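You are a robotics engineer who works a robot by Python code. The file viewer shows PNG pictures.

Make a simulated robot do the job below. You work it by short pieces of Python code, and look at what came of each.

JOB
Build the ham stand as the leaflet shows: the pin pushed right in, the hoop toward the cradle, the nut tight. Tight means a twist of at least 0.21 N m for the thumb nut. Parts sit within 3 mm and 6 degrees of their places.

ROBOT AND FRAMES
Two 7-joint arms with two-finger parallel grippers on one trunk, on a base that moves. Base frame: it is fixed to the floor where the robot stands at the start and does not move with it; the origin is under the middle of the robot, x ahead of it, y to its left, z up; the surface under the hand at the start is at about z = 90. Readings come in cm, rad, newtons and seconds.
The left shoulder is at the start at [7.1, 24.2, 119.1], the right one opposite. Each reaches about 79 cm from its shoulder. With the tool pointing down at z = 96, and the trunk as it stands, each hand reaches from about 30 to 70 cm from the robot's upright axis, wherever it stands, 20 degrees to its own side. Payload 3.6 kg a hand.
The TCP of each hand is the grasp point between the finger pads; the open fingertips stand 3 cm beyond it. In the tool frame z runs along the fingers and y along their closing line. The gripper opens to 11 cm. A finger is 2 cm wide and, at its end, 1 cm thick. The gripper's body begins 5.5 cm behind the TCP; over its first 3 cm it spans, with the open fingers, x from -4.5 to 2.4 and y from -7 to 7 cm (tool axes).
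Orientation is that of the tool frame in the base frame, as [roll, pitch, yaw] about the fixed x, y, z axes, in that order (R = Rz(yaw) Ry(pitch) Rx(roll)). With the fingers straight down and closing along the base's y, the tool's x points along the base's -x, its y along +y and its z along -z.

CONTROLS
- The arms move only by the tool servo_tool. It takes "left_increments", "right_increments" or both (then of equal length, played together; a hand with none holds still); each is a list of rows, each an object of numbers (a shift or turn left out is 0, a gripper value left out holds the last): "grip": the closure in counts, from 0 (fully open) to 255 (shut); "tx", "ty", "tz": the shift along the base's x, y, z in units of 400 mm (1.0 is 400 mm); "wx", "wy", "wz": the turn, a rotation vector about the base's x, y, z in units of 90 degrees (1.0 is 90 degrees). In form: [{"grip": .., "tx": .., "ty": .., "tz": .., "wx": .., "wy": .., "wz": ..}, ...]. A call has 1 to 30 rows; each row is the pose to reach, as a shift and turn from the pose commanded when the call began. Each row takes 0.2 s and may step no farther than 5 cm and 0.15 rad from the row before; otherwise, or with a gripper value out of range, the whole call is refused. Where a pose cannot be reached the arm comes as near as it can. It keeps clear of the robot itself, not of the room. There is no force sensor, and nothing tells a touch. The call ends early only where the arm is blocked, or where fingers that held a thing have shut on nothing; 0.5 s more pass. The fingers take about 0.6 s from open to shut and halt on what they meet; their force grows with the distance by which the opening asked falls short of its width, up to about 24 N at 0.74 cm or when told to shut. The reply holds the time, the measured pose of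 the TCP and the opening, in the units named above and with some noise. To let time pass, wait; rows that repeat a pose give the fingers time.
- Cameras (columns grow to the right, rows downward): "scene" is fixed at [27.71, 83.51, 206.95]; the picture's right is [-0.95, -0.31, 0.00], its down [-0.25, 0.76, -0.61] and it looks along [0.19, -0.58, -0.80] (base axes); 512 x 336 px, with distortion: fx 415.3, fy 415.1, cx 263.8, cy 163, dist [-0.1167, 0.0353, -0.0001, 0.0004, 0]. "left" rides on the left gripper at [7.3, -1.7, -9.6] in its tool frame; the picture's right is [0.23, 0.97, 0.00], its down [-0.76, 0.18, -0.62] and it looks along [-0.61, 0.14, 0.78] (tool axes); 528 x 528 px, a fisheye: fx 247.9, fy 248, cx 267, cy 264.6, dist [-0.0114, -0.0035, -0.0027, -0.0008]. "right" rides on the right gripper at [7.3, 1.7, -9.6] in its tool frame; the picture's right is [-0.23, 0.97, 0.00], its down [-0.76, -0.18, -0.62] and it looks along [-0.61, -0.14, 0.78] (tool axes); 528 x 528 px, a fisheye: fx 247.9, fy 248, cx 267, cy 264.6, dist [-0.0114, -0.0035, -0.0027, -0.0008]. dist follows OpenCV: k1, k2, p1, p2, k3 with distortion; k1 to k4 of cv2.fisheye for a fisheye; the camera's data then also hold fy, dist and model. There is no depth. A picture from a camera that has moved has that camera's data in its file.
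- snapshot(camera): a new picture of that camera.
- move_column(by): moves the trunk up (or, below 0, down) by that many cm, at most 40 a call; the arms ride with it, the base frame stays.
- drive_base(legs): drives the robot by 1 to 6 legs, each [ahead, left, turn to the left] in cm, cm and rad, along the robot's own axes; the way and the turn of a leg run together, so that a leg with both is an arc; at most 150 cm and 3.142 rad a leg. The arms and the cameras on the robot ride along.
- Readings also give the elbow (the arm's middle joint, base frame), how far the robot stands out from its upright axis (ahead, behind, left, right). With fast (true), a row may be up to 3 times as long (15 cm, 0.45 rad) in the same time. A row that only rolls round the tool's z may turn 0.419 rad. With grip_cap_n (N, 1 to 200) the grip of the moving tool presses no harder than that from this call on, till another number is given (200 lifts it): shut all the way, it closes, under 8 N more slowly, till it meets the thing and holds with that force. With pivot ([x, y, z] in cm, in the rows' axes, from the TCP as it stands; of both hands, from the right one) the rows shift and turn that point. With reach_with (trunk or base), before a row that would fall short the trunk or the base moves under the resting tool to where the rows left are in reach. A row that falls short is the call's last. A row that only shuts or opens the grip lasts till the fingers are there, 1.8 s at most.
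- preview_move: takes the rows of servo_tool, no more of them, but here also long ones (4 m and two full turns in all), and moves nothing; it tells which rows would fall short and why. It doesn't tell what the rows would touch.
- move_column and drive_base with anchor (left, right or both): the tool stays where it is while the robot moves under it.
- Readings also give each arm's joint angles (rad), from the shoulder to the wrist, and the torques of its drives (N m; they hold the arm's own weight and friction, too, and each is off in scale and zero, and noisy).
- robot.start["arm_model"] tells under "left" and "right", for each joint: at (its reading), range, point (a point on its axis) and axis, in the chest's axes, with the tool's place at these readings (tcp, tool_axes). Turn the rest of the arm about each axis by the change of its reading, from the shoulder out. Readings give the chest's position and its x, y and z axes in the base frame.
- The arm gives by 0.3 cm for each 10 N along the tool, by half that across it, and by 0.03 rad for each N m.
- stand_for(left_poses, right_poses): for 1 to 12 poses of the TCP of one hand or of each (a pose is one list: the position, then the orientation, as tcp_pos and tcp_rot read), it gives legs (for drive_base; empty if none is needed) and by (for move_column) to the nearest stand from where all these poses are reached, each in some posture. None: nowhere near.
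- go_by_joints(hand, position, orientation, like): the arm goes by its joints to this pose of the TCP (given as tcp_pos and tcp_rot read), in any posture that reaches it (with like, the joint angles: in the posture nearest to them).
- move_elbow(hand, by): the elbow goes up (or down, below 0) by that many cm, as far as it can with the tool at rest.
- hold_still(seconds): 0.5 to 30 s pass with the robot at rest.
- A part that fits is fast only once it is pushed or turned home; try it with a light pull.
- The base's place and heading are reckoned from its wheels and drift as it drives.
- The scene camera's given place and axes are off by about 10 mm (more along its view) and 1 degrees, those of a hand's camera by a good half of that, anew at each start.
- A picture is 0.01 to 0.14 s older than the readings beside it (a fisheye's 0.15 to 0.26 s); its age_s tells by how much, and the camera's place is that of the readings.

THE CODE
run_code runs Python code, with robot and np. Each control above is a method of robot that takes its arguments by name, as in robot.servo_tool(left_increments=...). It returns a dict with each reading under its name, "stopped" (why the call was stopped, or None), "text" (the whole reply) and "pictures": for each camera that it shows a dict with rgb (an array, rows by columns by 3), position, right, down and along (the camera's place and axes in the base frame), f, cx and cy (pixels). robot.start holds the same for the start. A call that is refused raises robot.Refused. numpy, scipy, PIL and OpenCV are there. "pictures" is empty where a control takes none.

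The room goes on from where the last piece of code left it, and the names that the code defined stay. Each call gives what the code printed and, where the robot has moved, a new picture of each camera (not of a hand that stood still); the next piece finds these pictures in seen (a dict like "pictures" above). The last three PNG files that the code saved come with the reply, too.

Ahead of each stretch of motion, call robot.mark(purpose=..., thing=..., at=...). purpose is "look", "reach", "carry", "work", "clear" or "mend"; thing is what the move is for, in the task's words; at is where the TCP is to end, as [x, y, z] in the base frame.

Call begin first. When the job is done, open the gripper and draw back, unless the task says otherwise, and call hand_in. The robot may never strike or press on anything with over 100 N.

Request:
begin()

```text
The code runs in /workdir/runs/start0.
t: 0.0
left_tcp_pos: [53.38, 16.9, 122.41]
left_tcp_rot: [-3.141, 0.0, -3.141]
left_finger_gap: 11.02
left_joint angles: [2.227, 0.461, -1.681, 1.262, 2.819, -2.302, 1.67]
left_joint torques: [17.03, 0.02, 5.53, -2.71, 0.08, -0.04, 0.17]
left_elbow: [32.86, 35.51, 133.18]
right_tcp_pos: [40.4, -22.32, 124.55]
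right_tcp_rot: [-3.141, 0.0, -3.141]
right_finger_gap: 10.99
right_joint angles: [2.398, 0.82, -1.637, 1.827, -1.883, 2.372, -2.953]
right_joint torques: [10.35, -3.06, 4.73, -3.97, 0.14, -0.19, -0.02]
right_elbow: [25.12, -45.21, 133.59]
trunk travel left (down, up): [-30.7, 45.6]
robot x, y, heading: [-0.07, 0.05, 0.002]
stands out: [58.7, 27.0, 42.4, 51.6]
chest position: [5.07, -0.02, 119.29]
chest axes: [[0.9899, 0.0, -0.1417], [0.0, 1.0, 0.0], [0.1417, 0.0, 0.9899]]
at 0 s; pictures: scene, right, left
```

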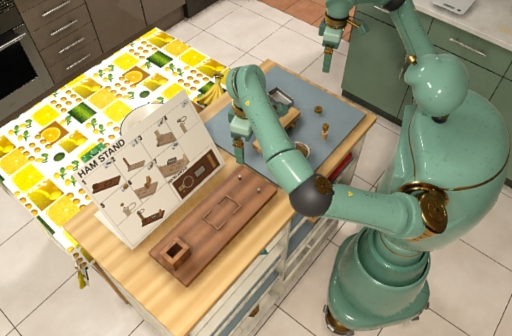

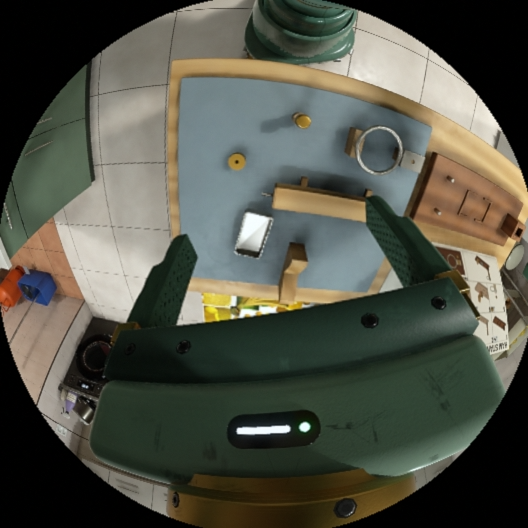

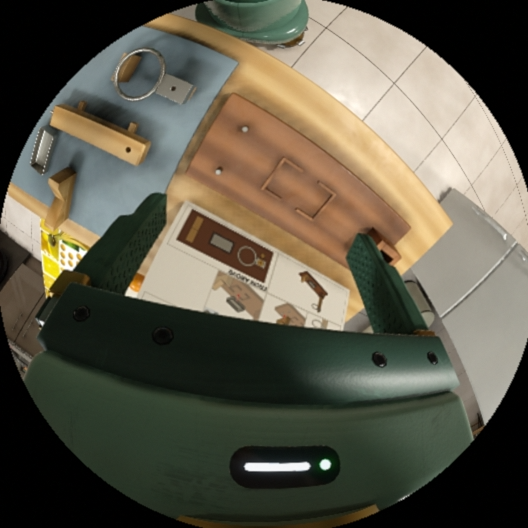

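```python
from PIL import Image
import cv2, os
P=robot.start['pictures']
for k,v in P.items():
    print(k,{a:(b if a!='rgb' else b.shape) for a,b in v.items()})
print({k:v for k,v in robot.start.items() if k not in('pictures','text')})
def crop(img,box,s,name):
    x0,y0,x1,y1=box
    im=Image.fromarray(np.asarray(img)[y0:y1,x0:x1]).resize((int((x1-x0)*s),int((y1-y0)*s)),Image.BICUBIC)
    im.save(name)
crop(P['scene']['rgb'],(60,80,240,260),6,'a.png')
crop(P['scene']['rgb'],(130,50,390,300),4,'b.png')
crop(P['right']['rgb'],(200,80,528,380),3.5,'c.png')
```

```text
scene {'position': array([ 27.71,  83.51, 206.95]), 'right': array([-0.9496, -0.3135,  0.    ]), 'down': array([-0.2493,  0.7551, -0.6064]), 'along': array([ 0.1901, -0.5758, -0.7952]), 'f': 415.3, 'cx': 263.8, 'cy': 163.0, 'fy': 415.1, 'dist': array([-1.167e-01,  3.530e-02, -1.000e-04,  4.000e-04,  0.000e+00]), 'model': 'radial', 'age_s': 0.05, 'rgb': (336, 512, 3)}
right {'position': array([ 32.94, -20.75, 134.1 ]), 'right': array([ 2.276e-01,  9.738e-01, -1.000e-04]), 'down': array([ 0.7623, -0.1782,  0.6223]), 'along': array([ 0.6059, -0.1416, -0.7828]), 'f': 247.9, 'cx': 267.0, 'cy': 264.6, 'fy': 248.0, 'dist': array([-0.0114, -0.0035, -0.0027, -0.0008]), 'model': 'fisheye', 'age_s': 0.178, 'rgb': (528, 528, 3)}
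left {'position': array([ 46.35,  15.28, 132.25]), 'right': array([-0.2265,  0.9739,  0.0011]), 'down': array([0.7626, 0.1767, 0.6223]), 'along': array([ 0.6059,  0.1418, -0.7828]), 'f': 247.9, 'cx': 267.0, 'cy': 264.6, 'fy': 248.0, 'dist': array([-0.0114, -0.0035, -0.0027, -0.0008]), 'model': 'fisheye', 'age_s': 0.177, 'rgb': (528, 528, 3)}
{'stopped': None, 't': 0.0, 'left_tcp_pos': [53.38, 16.9, 122.41], 'left_tcp_rot': [-3.141, 0.0, -3.141], 'left_finger_gap': 11.02, 'left_joint angles': [2.227, 0.461, -1.681, 1.262, 2.819, -2.302, 1.67], 'left_joint torques': [17.03, 0.02, 5.53, -2.71, 0.08, -0.04, 0.17], 'left_elbow': [32.86, 35.51, 133.18], 'right_tcp_pos': [40.4, -22.32, 124.55], 'right_tcp_rot': [-3.141, 0.0, -3.141], 'right_finger_gap': 10.99, 'right_joint angles': [2.398, 0.82, -1.637, 1.827, -1.883, 2.372, -2.953], 'right_joint torques': [10.35, -3.06, 4.73, -3.97, 0.14, -0.19, -0.02], 'right_elbow': [25.12, -45.21, 133.59], 'trunk travel left (down, up)': [-30.7, 45.6], 'robot x, y, heading': [-0.07, 0.05, 0.002], 'stands out': [58.7, 27.0, 42.4, 51.6], 'chest position': [5.07, -0.02, 119.29], 'chest axes': [[0.9899, 0.0, -0.1417], [0.0, 1.0, 0.0], [0.1417, 0.0, 0.9899]], 'arm_model': {'left': {'at': [2.22669, 0.46129, -1.68005, 1.26222, 2.81906, -2.30209, 1.67063], 'range': [[-1.15192, 2.96706], [-0.40143, 2.56563], [-2.56563, 2.56563], [0.03491, 2.51327], [-2.86234, 2.86234], [-2.86234, 2.86234], [-3.00197, 3.00197]], 'point': [[1.93, 17.37, 0.02], [1.93, 24.18, 0.02], [8.57, 28.34, 5.13], [25.28, 35.47, 17.6], [32.53, 30.92, 22.1], [44.53, 16.96, 28.78], [45.31, 16.96, 23.33]], 'axis': [[0.0, -1.0, 0.0], [-0.6103, 0.0, 0.7922], [-0.7094, -0.445, -0.5465], [0.5682, 0.0977, -0.8171], [-0.6127, 0.713, -0.3409], [-0.9239, 0.0859, 0.373], [-0.1418, -0.0001, 0.9899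]], 'slides': [False, False, False, False, False, False, False], 'tcp': [47.22, 16.96, 9.97], 'tool_axes': [[-0.9899, -0.0004, -0.1418], [-0.0004, 1.0, 0.0], [0.1418, 0.0001, -0.9899]]}, 'right': {'at': [2.39896, 0.82048, -1.63782, 1.82736, -1.88338, 2.37103, -2.95345], 'range': [[-1.15192, 2.96706], [-0.40143, 2.56563], [-2.56563, 2.56563], [0.03491, 2.51327], [-2.86234, 2.86234], [-2.86234, 2.86234], [-3.00197, 3.00197]], 'point': [[1.93, -17.36, 0.02], [1.93, -24.17, 0.02], [6.24, -31.01, 4.72], [17.89, -45.0, 17.14], [23.35, -38.79, 22.14], [31.34, -22.26, 28.97], [32.12, -22.27, 23.52]], 'axis': [[0.0, -1.0, 0.0], [0.737, 0.0, -0.6759], [0.4608, -0.7315, 0.5026], [-0.7023, 0.0457, 0.7104], [0.4079, 0.8437, 0.349], [-0.0897, 0.8505, -0.5182], [0.1415, -0.0002, -0.9899]], 'slides': [False, False, False, False, False, False, False], 'tcp': [34.03, -22.27, 10.16], 'tool_axes': [[-0.9899, -0.0002, -0.1415], [-0.0002, 1.0, -0.0002], [0.1415, -0.0002, -0.9899]]}}}
at 0 s; pictures: a.png, b.png, c.png
```

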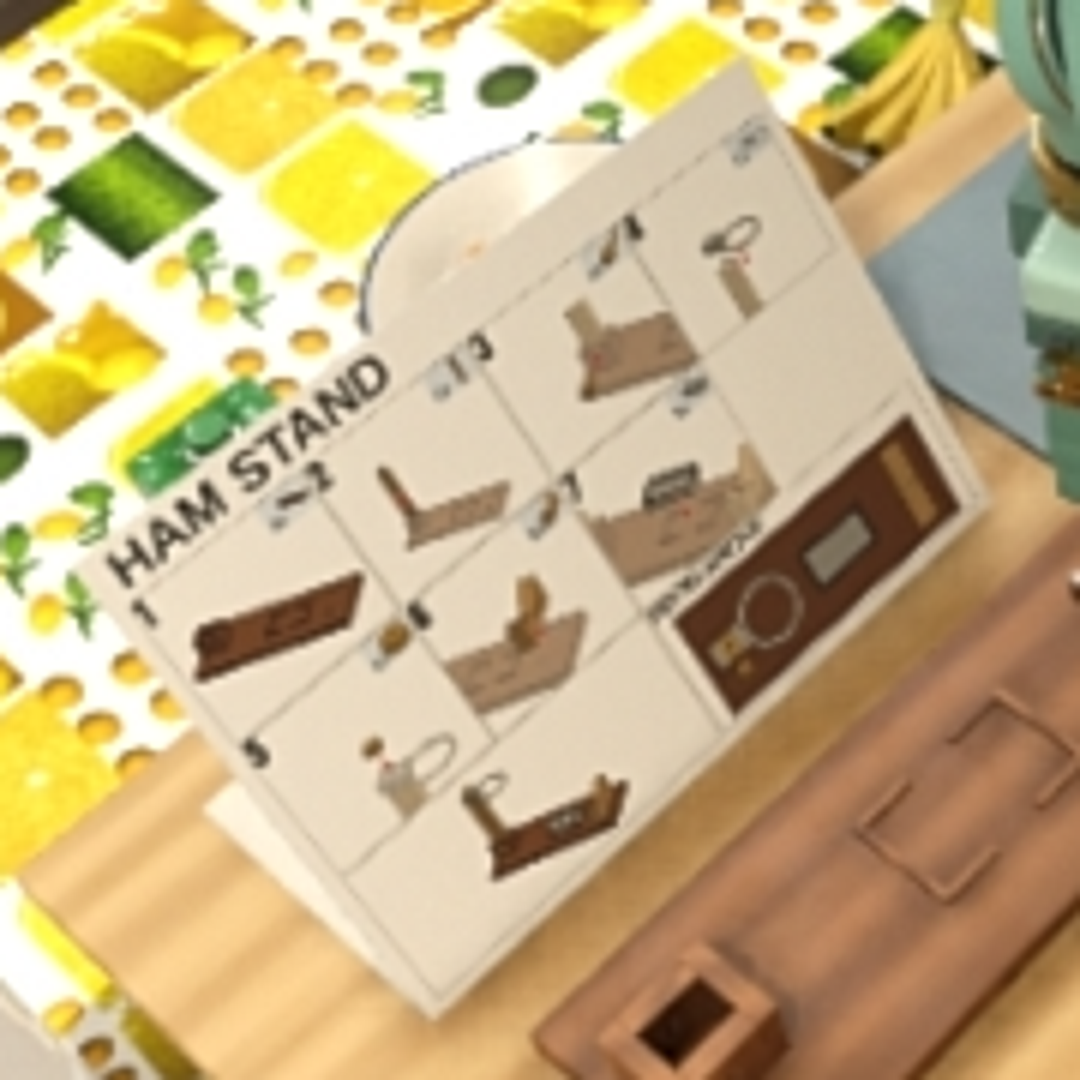

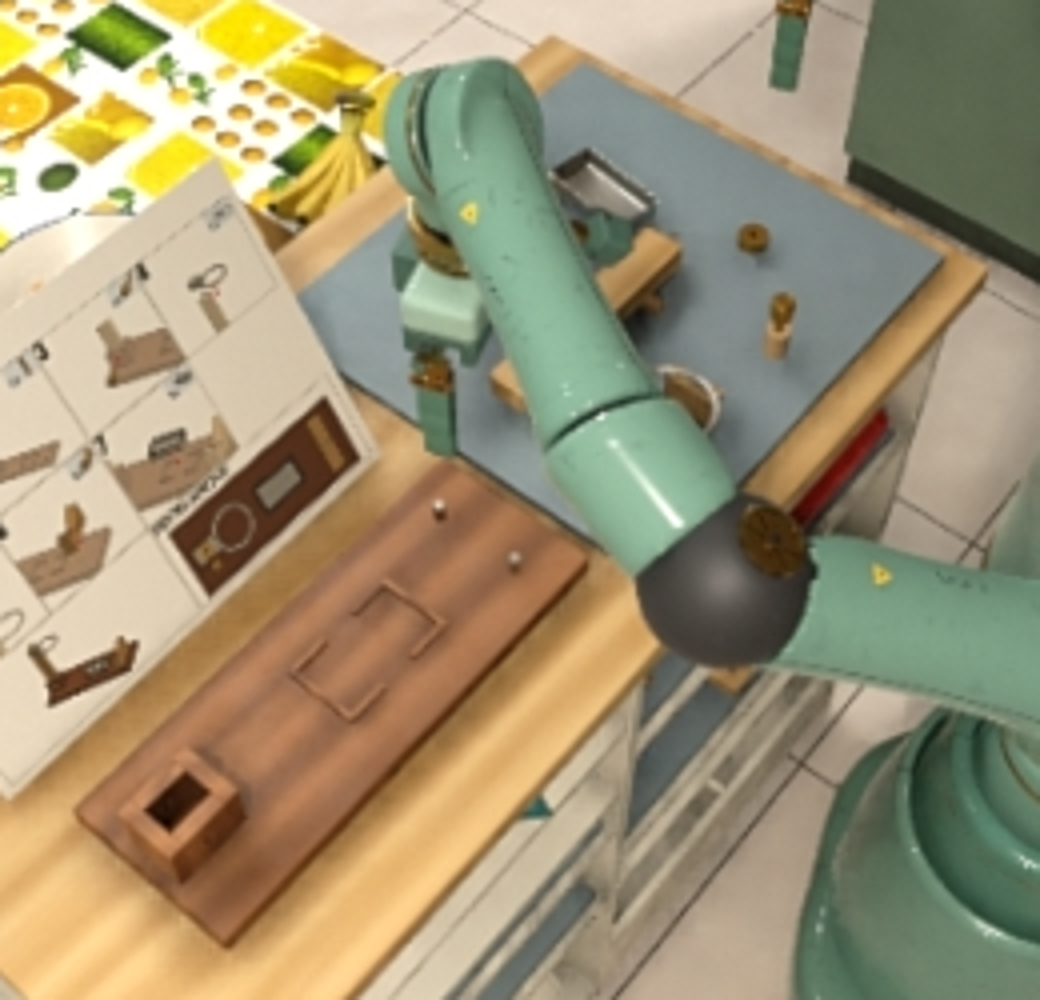

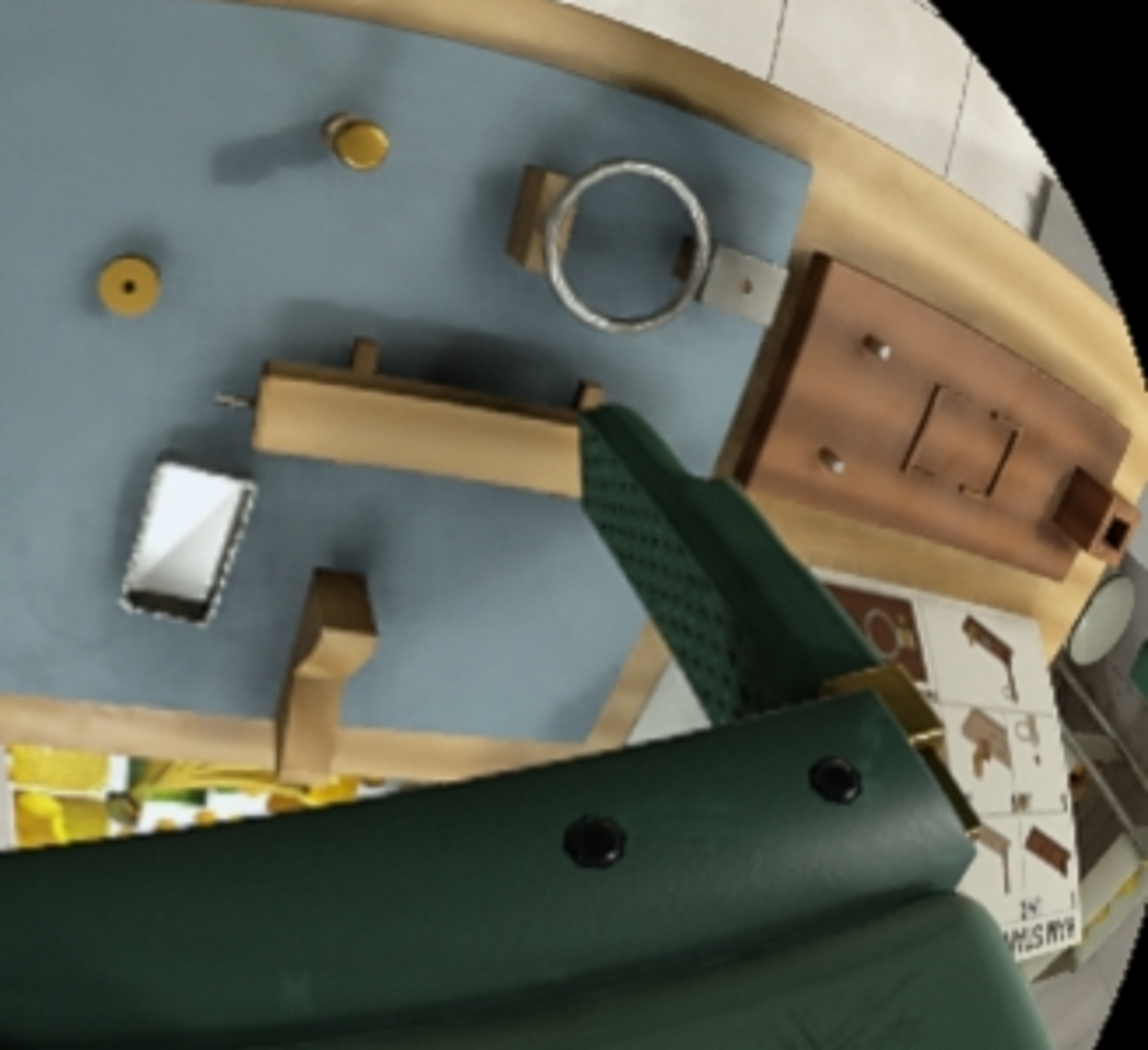

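```python
from scipy.spatial.transform import Rotation as Rot
from scipy.optimize import least_squares
def K(c): return np.array([[c['f'],0,c['cx']],[0,c['fy'],c['cy']],[0,0,1.]])
def Rc(c):
    M=np.array([c['right'],c['down'],c['along']],float)
    u,_,vt=np.linalg.svd(M); return u@vt
def proj(c,X):
    X=np.asarray(X,float); sh=X.shape[:-1]
    p=(X.reshape(-1,3)-c['position'])@Rc(c).T
    d=c['dist']
    if c['model']=='fisheye':
        r=np.hypot(p[:,0],p[:,1]); th=np.arctan2(r,p[:,2])
        td=th*(1+d[0]*th**2+d[1]*th**4+d[2]*th**6+d[3]*th**8)
        s=td/np.maximum(r,1e-9); x=p[:,0]*s; y=p[:,1]*s
    else:
        a=p[:,0]/p[:,2]; b=p[:,1]/p[:,2]; r2=a*a+b*b
        k=1+d[0]*r2+d[1]*r2**2+d[4]*r2**3
        x=a*k+2*d[2]*a*b+d[3]*(r2+2*a*a); y=b*k+d[2]*(r2+2*b*b)+2*d[3]*a*b
    return np.stack([x*c['f']+c['cx'],y*c['fy']+c['cy']],-1).reshape(sh+(2,))
def ray(c,uv):
    uv=np.asarray(uv,float).reshape(-1,2); d=c['dist']
    if c['model']=='fisheye':
        x=(uv[:,0]-c['cx'])/c['f']; y=(uv[:,1]-c['cy'])/c['fy']; td=np.hypot(x,y); th=td.copy()
        for i in range(30): th=td/(1+d[0]*th**2+d[1]*th**4+d[2]*th**6+d[3]*th**8)
        s=np.sin(th)/np.maximum(td,1e-9); v=np.stack([x*s,y*s,np.cos(th)],-1)
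    else:
        n=cv2.undistortPoints(uv.reshape(-1,1,2),K(c),np.array(d)).reshape(-1,2)
        v=np.c_[n,np.ones(len(n))]; v/=np.linalg.norm(v,axis=1)[:,None]
    return v@Rc(c)
def onz(c,uv,z):
    r=ray(c,uv); t=(z-c['position'][2])/r[:,2]
    return np.squeeze(c['position']+r*t[:,None])
def tri(obs):
    A=np.zeros((3,3));b=np.zeros(3)
    for c,uv in obs:
        r=ray(c,uv)[0]; M=np.eye(3)-np.outer(r,r); A+=M; b+=M@c['position']
    X=np.linalg.solve(A,b)
    return X,[np.round(proj(c,X)-uv,1) for c,uv in obs]
def snap(cam,n=6):
    cs=[robot.snapshot(camera=cam)['pictures'][cam] for i in range(n)]
    c=dict(cs[-1])
    c['rgb']=np.clip(np.mean([x['rgb'].astype(float) for x in cs],0)+.5,0,255).astype(np.uint8)
    for k in('position','right','down','along'): c[k]=np.mean([x[k] for x in cs],0)
    return c
def planeview(c,o,ex,ey,w,h,s):
    # o top-left, ex right, ey down, s px/cm
    u,v=np.meshgrid(np.arange(int(w*s))/s,np.arange(int(h*s))/s)
    X=np.asarray(o,float)+u[...,None]*np.asarray(ex,float)+v[...,None]*np.asarray(ey,float)
    m=proj(c,X).astype(np.float32)
    return cv2.remap(np.ascontiguousarray(c['rgb']),m[...,0],m[...,1],cv2.INTER_CUBIC)
def top(c,x0,x1,y0,y1,z,s,name=None,step=5):
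    # image: up=+x, left=+y
    im=planeview(c,[x1,y1,z],[0,-1,0],[-1,0,0],y1-y0,x1-x0,s)
    for x in np.arange(np.ceil(x0/step)*step,x1,step):
        r=int(round((x1-x)*s)); cv2.putText(im,'%g'%x,(2,r-2),0,.45,(255,0,0),1)
        for y in np.arange(np.ceil(y0/step)*step,y1,step):
            q=int(round((y1-y)*s)); cv2.drawMarker(im,(q,r),(255,0,0),0,7,1)
    for y in np.arange(np.ceil(y0/step)*step,y1,step):
        cv2.putText(im,'%g'%y,(int((y1-y)*s)+2,12),0,.45,(255,0,0),1)
    if name: Image.fromarray(im).save(name)
    return im
def zoom(c,box,s,name,pts=None,lines=None,step=10):
    x0,y0,x1,y1=box
    M=np.array([[s,0,-x0*s],[0,s,-y0*s]],float)
    im=cv2.warpAffine(np.ascontiguousarray(c['rgb']),M,(int((x1-x0)*s),int((y1-y0)*s)),flags=cv2.INTER_CUBIC)
    for x in range(int(np.ceil(x0/step)*step),int(x1),step):
        cv2.line(im,(int((x-x0)*s),0),(int((x-x0)*s),6),(255,0,0),1); cv2.putText(im,str(x),(int((x-x0)*s)-12,18),0,.4,(255,0,0),1)
    for y in range(int(np.ceil(y0/step)*step),int(y1),step):
        cv2.line(im,(0,int((y-y0)*s)),(6,int((y-y0)*s)),(255,0,0),1); cv2.putText(im,str(y),(8,int((y-y0)*s)+4),0,.4,(255,0,0),1)
    if pts is not None:
        for p in proj(c,np.asarray(pts).reshape(-1,3)):
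            cv2.drawMarker(im,(int(round((p[0]-x0)*s)),int(round((p[1]-y0)*s))),(0,255,255),0,9,1)
    if lines is not None:
        for L in lines:
            L=np.asarray(L,float)
            Q=np.concatenate([np.linspace(L[i],L[i+1],8) for i in range(len(L)-1)])
            q=(proj(c,Q)-[x0,y0])*s
            cv2.polylines(im,[np.round(q*16).astype(np.int32)],False,(0,255,255),1,cv2.LINE_AA,4)
    if name: Image.fromarray(im).save(name)
    return im
S0=snap('scene',12);L0=snap('left',8);R0=snap('right',8)
print(L0['position'],R0['position'])
top(R0,20,75,-45,15,90,18,'a.png')
top(L0,25,75,-25,55,92,15,'b.png')
zoom(L0,(20,20,260,240),5,'c.png')
```

```text
[ 46.35  15.28 132.25] [ 32.94 -20.75 134.1 ]
at 0 s; pictures: a.png, b.png, c.png
```

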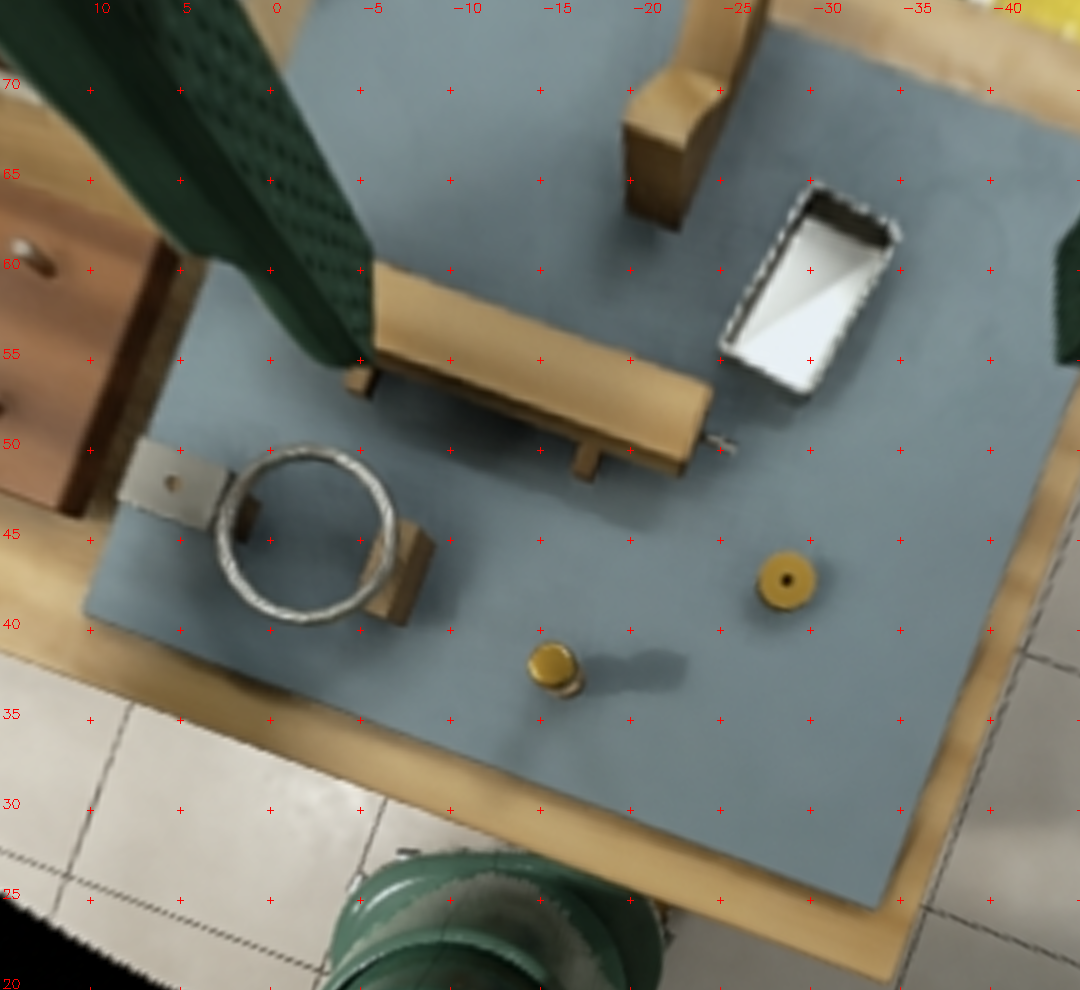

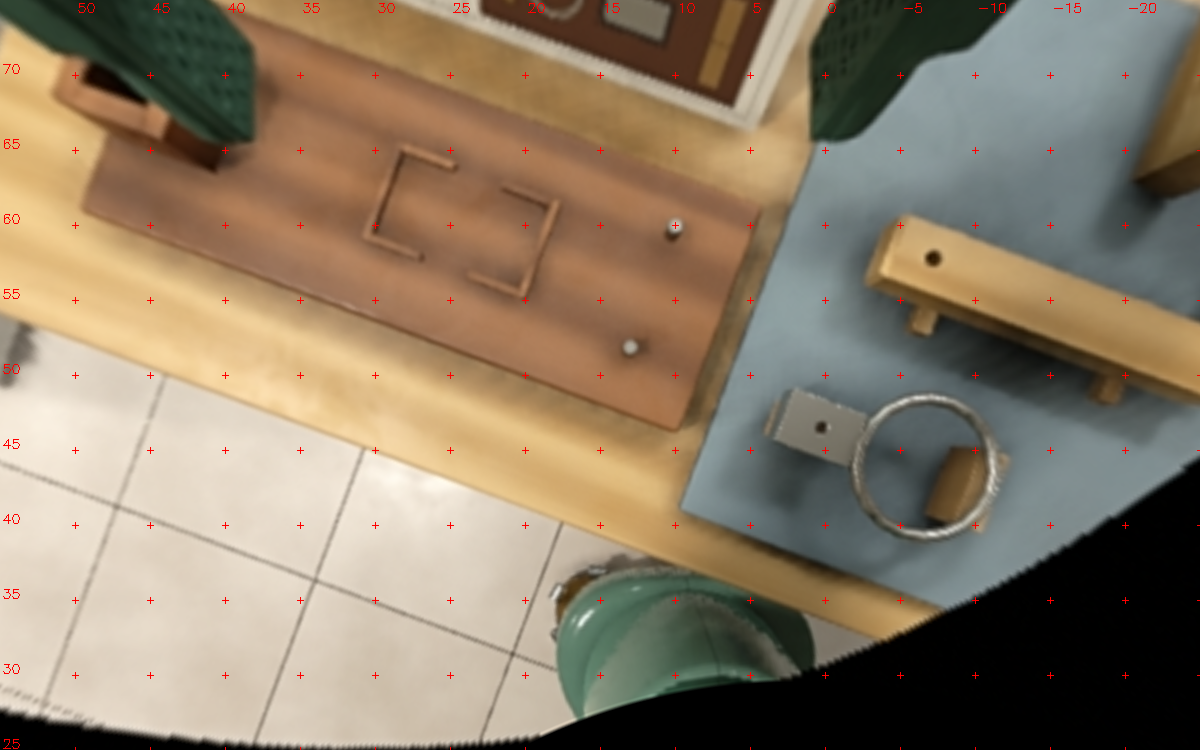

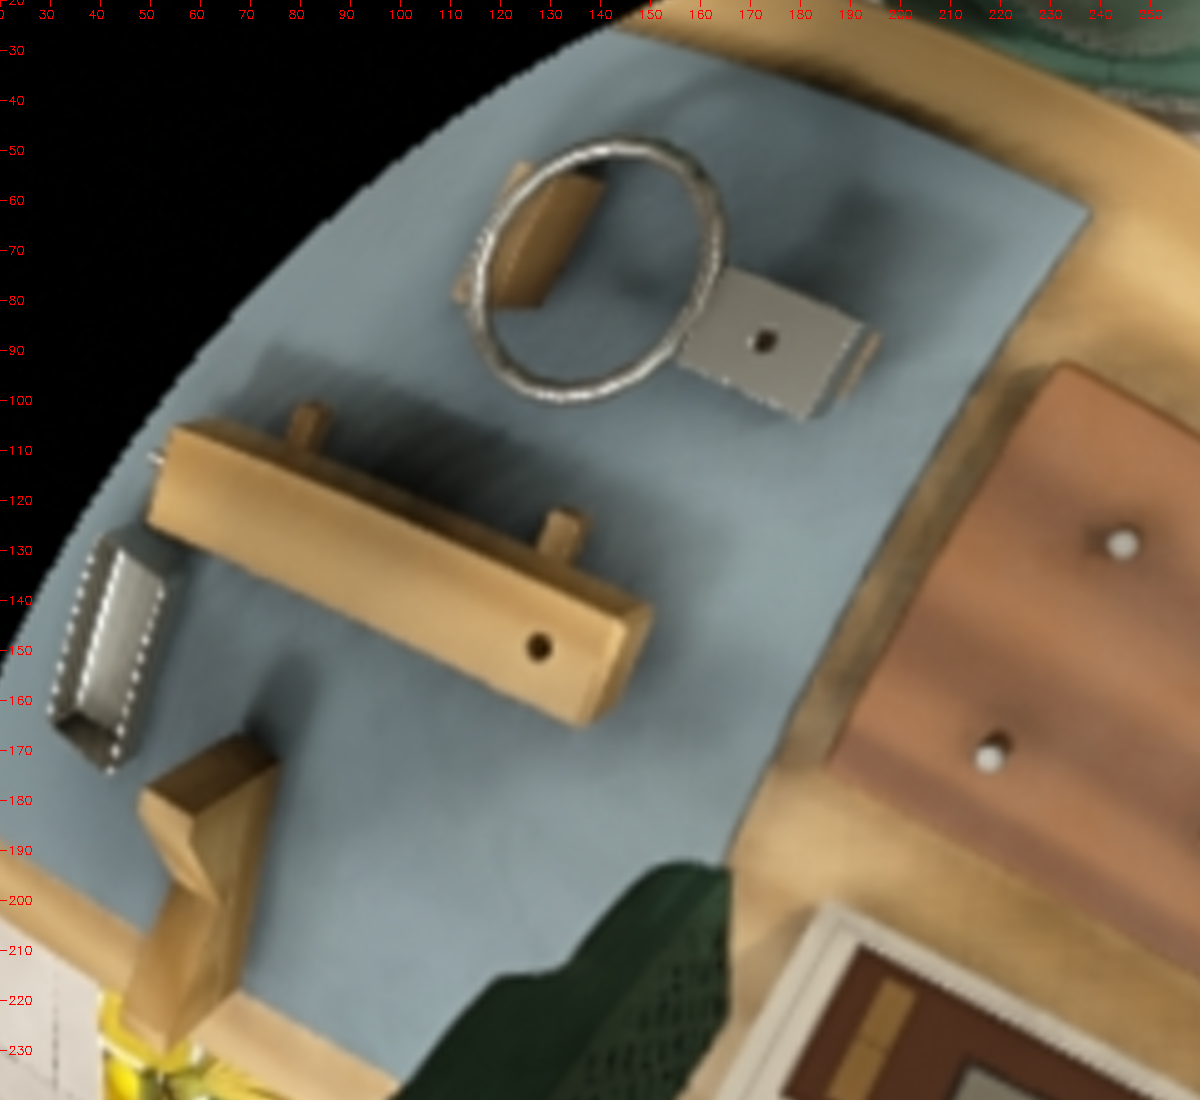

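```python
src=np.float32([[60+72/6,80+560/6],[60+745/6,80+55/6],[60+990/6,80+505/6],[60+432/6,80+1020/6]])-0.42
dst=np.float32([[0,0],[1400,0],[1400,1000],[0,1000]])
H=cv2.getPerspectiveTransform(src,dst)
im=cv2.warpPerspective(S0['rgb'],H,(1400,1000),flags=cv2.INTER_LANCZOS4)
im=cv2.addWeighted(im,1.8,cv2.GaussianBlur(im,(0,0),9),-0.8,0)
Image.fromarray(im).save('a.png')
im=zoom(L0,(130,190,360,340),6,None); Image.fromarray(im[::-1,::-1]).save('b.png')
zoom(S0,(140,220,220,295),12,'c.png')
```

```text
at 0 s; pictures: a.png, b.png, c.png
```

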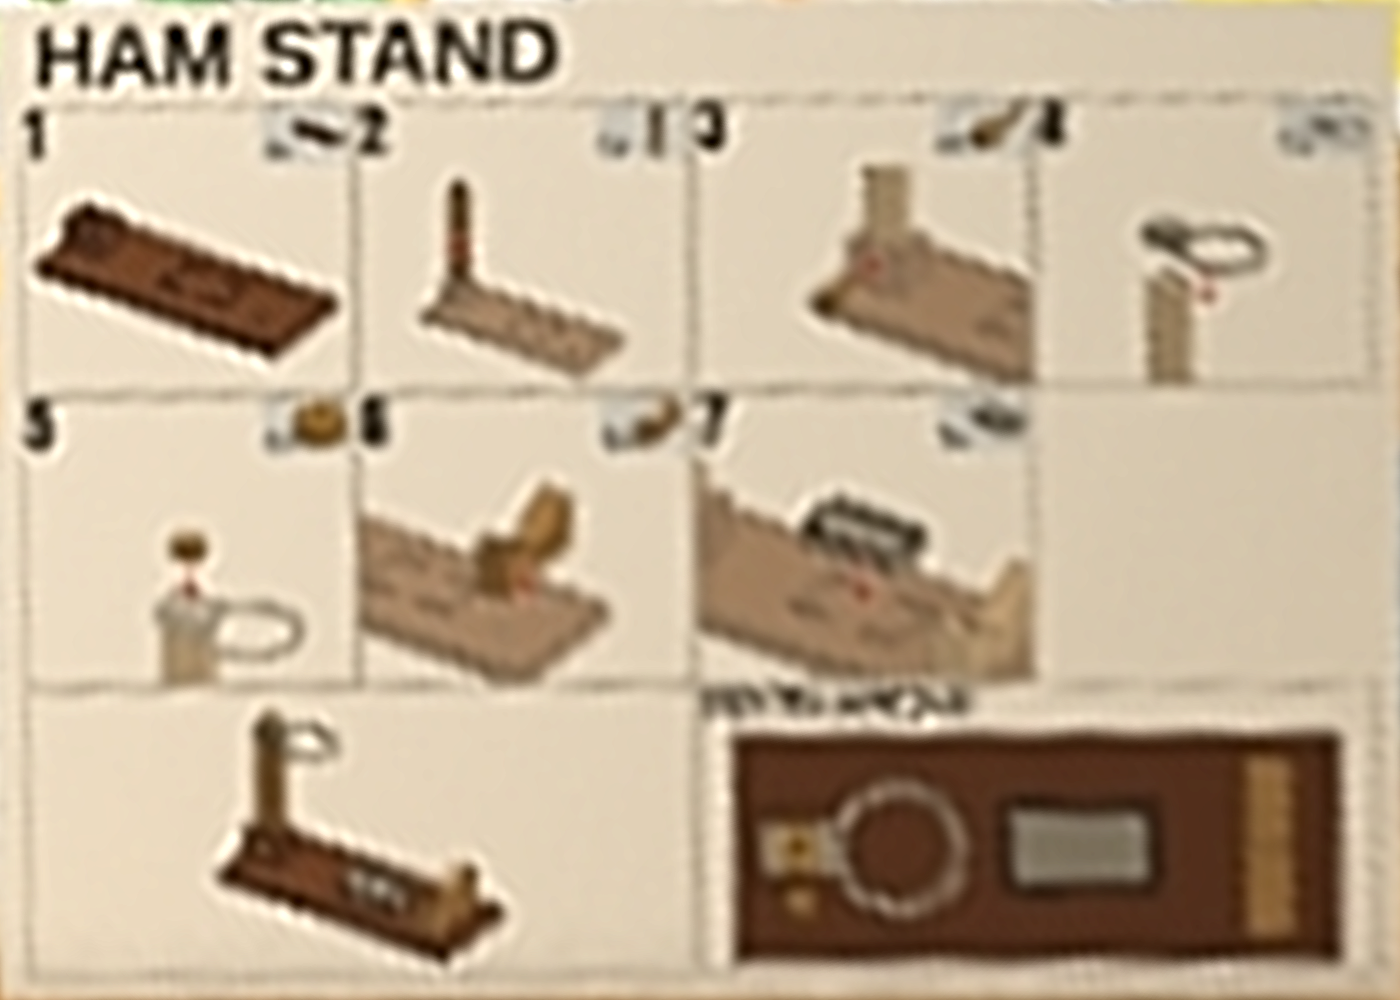

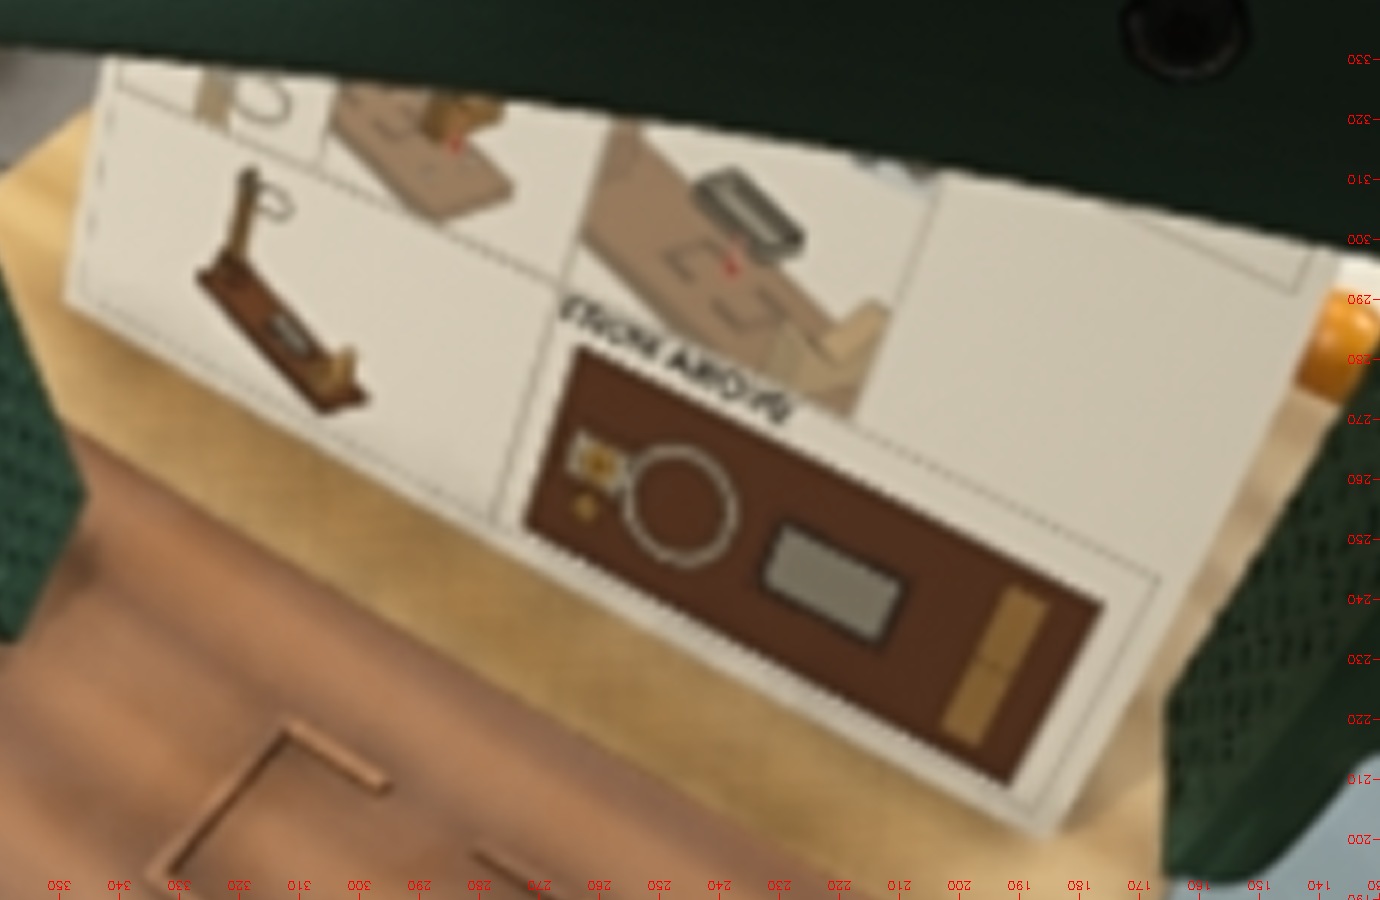

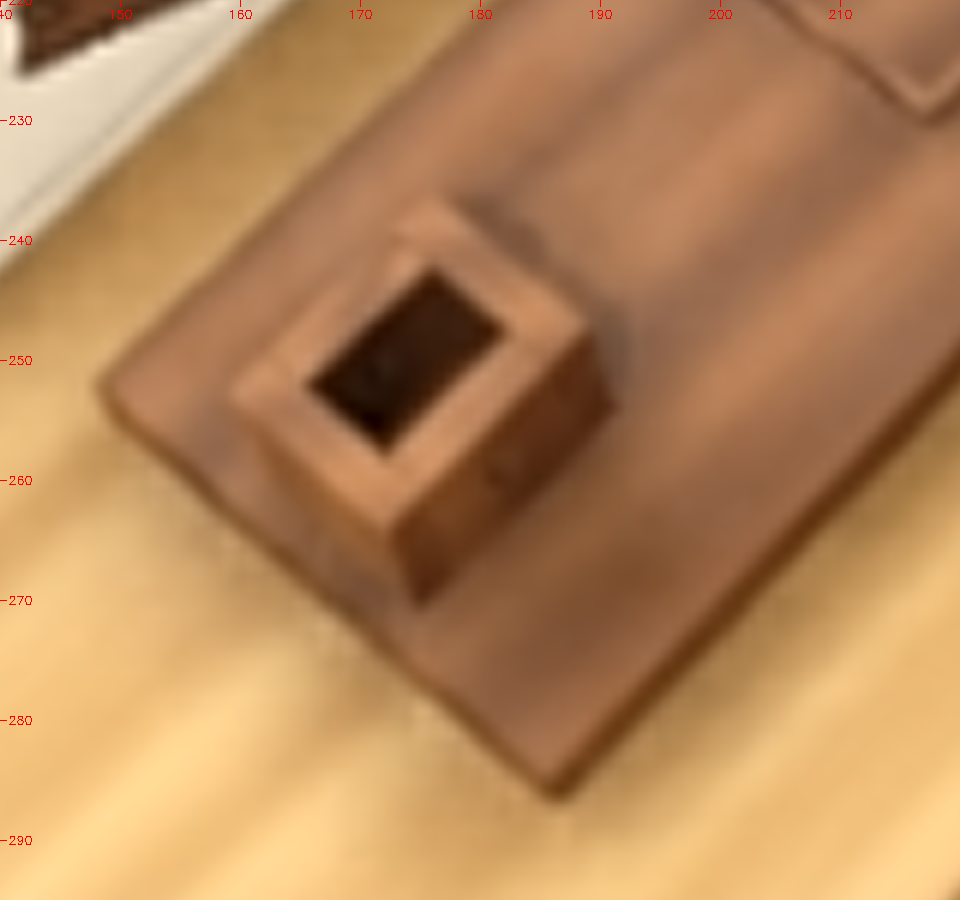

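```python
zoom(R0,(215,95,375,315),5.5,'a.png')
zoom(R0,(335,105,528,255),6.5,'b.png')
zoom(S0,(225,55,385,205),8,'c.png')
```

```text
at 0 s; pictures: a.png, b.png, c.png
```

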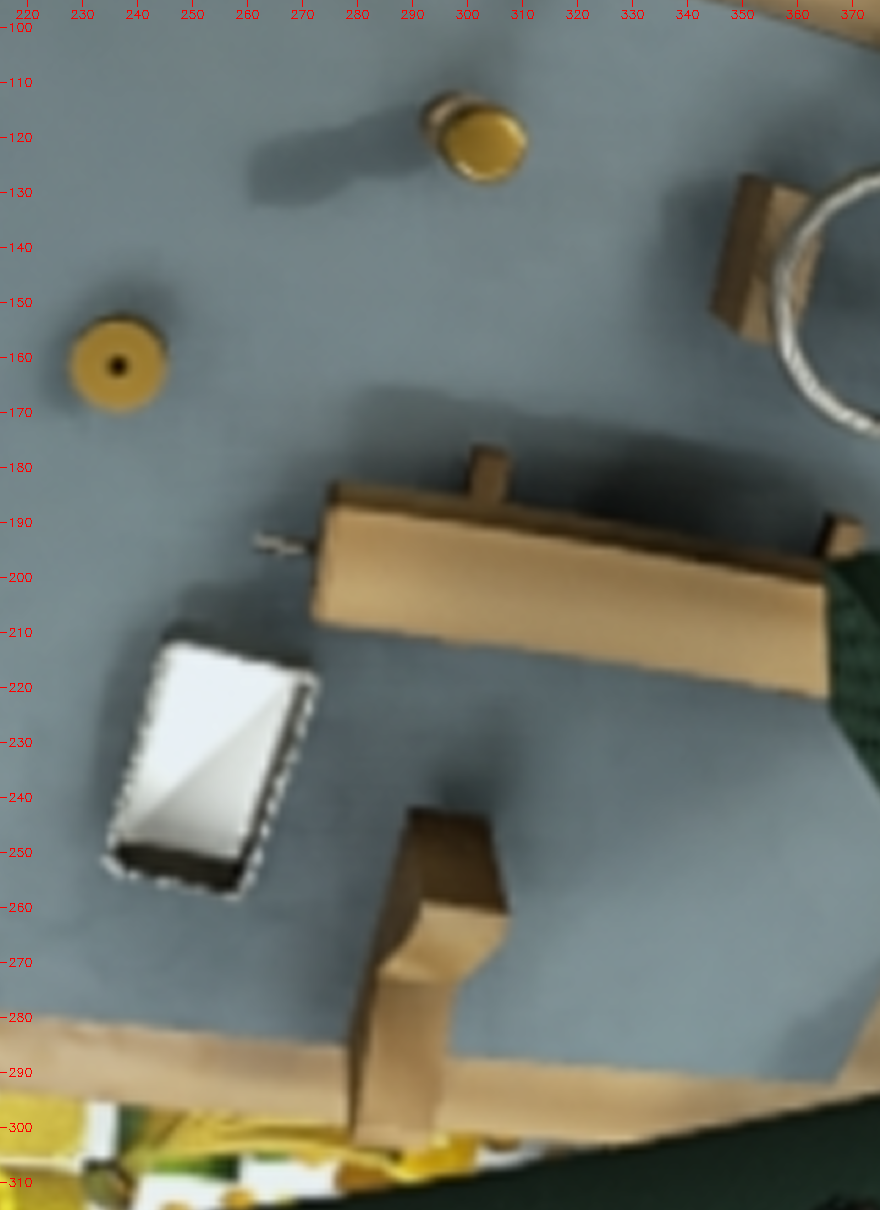

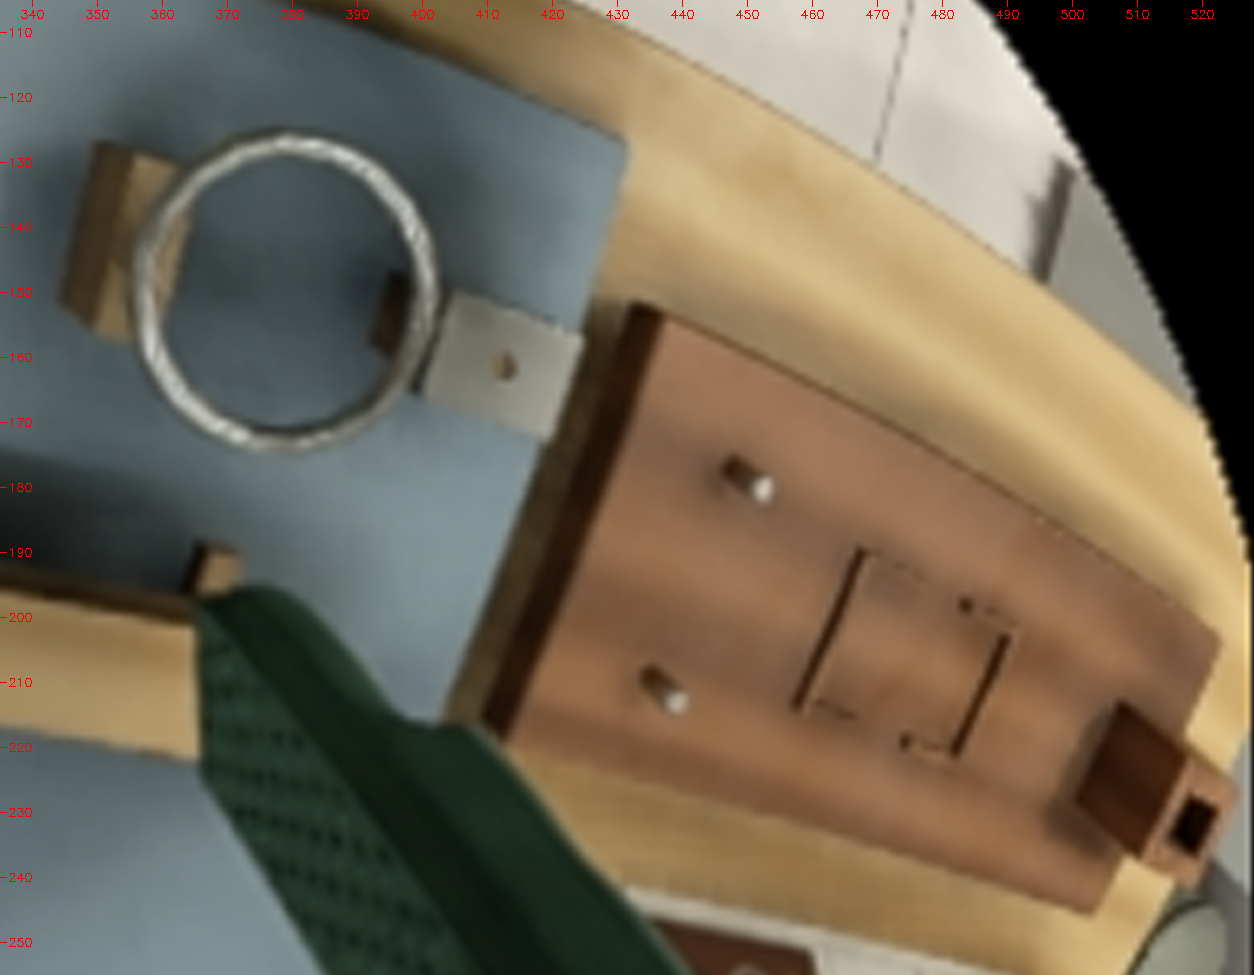

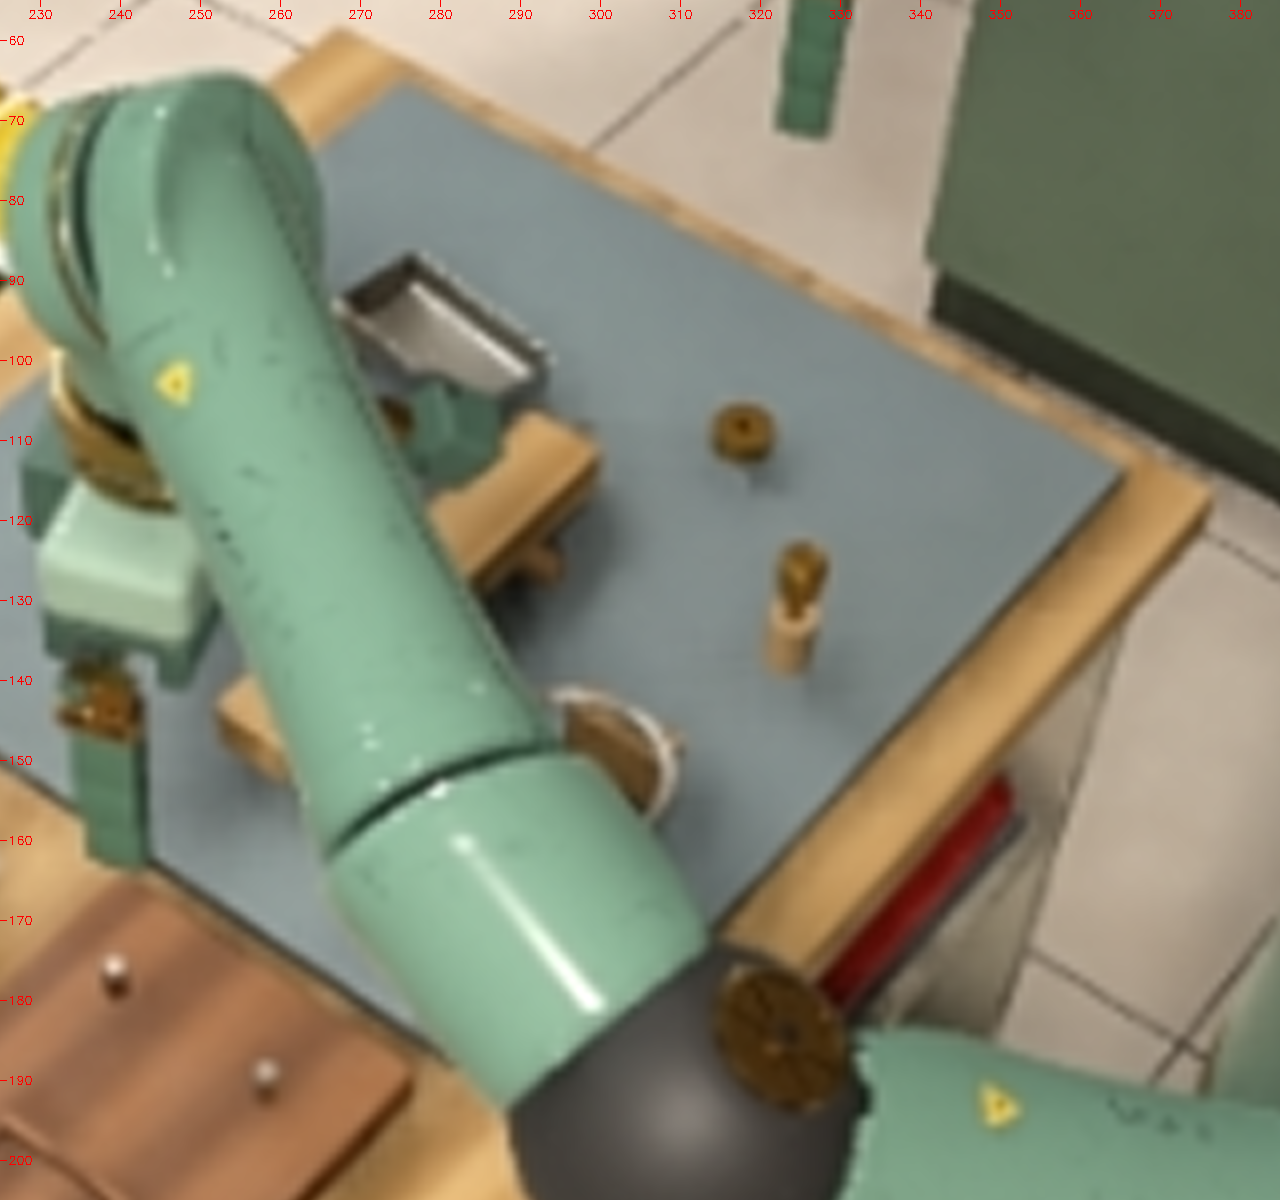

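```python
zoom(L0,(220,110,460,290),5.5,'a.png')
zoom(S0,(140,160,290,295),8,'b.png')
zoom(R0,(155,45,295,320),4.4,'c.png')
F={
'peg_n':[(L0,(244.3,128.7)),(R0,(452.6,180.1)),(S0,(258.2,189.1))],
'peg_f':[(L0,(217.6,171.5)),(R0,(439.0,212.9)),(S0,(239.3,176.0))],
'b_nr':[(L0,(232.8,92.3)),(R0,(437.3,153.8)),(S0,(276.5,189.3))],
'mat_nl':[(L0,(238.4,61.8)),(R0,(431.8,127.3))],
'hoop_hole':[(L0,(172.9,88.3)),(R0,(412.6,161.4))],
'post_tn':[(L0,(54.5,105.5)),(R0,(274.5,186.8)),(S0,(300,111.5))],
'post_tf':[(L0,(49.2,124.3)),(R0,(271.6,208))],
'nut':[(R0,(236.5,161.5)),(S0,(317.8,108.1))],
'pin':[(R0,(303,121.3)),(S0,(325.3,125.3))],
'sock':[(R0,(518.6,231.8)),(S0,(173.8,249.9))],
'crad_nl':[(L0,(58.5,183.3)),(R0,(307.5,261))],
'crad_nr':[(L0,(48,177.5)),(R0,(291.5,259))],
'crad_bl':[(L0,(75.7,172.5)),(R0,(304,243.5))],
'crad_fl':[(L0,(53.5,230)),(R0,(294,304))],
}
for k,o in F.items():
    X,e=tri(o); print(k,X.round(2),e)
```

```text
peg_n [51.83 13.13 94.61] [array([-0.3,  2. ]), array([0. , 3.8]), array([3. , 1.6])]
peg_f [59.38 10.32 94.53] [array([-0.2,  1.8]), array([-0.4,  4.4]), array([3. , 2.1])]
b_nr [46.6  10.04 92.72] [array([-0.8,  2. ]), array([0.5, 3.3]), array([2.8, 1.2])]
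mat_nl [40.86  9.64 91.14] [array([ 0.3, -0.4]), array([-0.1,  0.3])]
hoop_hole [46.31  1.83 95.96] [array([ 0.8, -1.3]), array([-0.3,  1.2])]
post_tn [ 47.99 -22.99  96.16] [array([-1.1,  0.5]), array([0.1, 5.6]), array([2. , 2.1])]
post_tf [ 51.22 -24.25  95.79] [array([ 0.9, -1.8]), array([-0.2,  2.1])]
nut [ 42.34 -27.76  95.76] [array([0.7, 5. ]), array([1.9, 1. ])]
pin [ 37.55 -16.76  99.54] [array([0.8, 3.9]), array([1.5, 0.5])]
sock [67.56 42.65 97.1 ] [array([-0.4,  4.2]), array([3.2, 2.6])]
crad_nl [ 62.32 -19.87  98.08] [array([ 1.1, -2.5]), array([-0.1,  2.6])]
crad_nr [ 61.11 -22.73  98.22] [array([ 1.2, -2.6]), array([-0.1,  2.9])]
crad_bl [ 62.3  -19.86  92.36] [array([ 1.2, -2.6]), array([-0.2,  2.8])]
crad_fl [ 73.15 -24.16  98.29] [array([ 0.8, -2. ]), array([-0. ,  2.1])]
at 0 s; pictures: a.png, b.png, c.png
```

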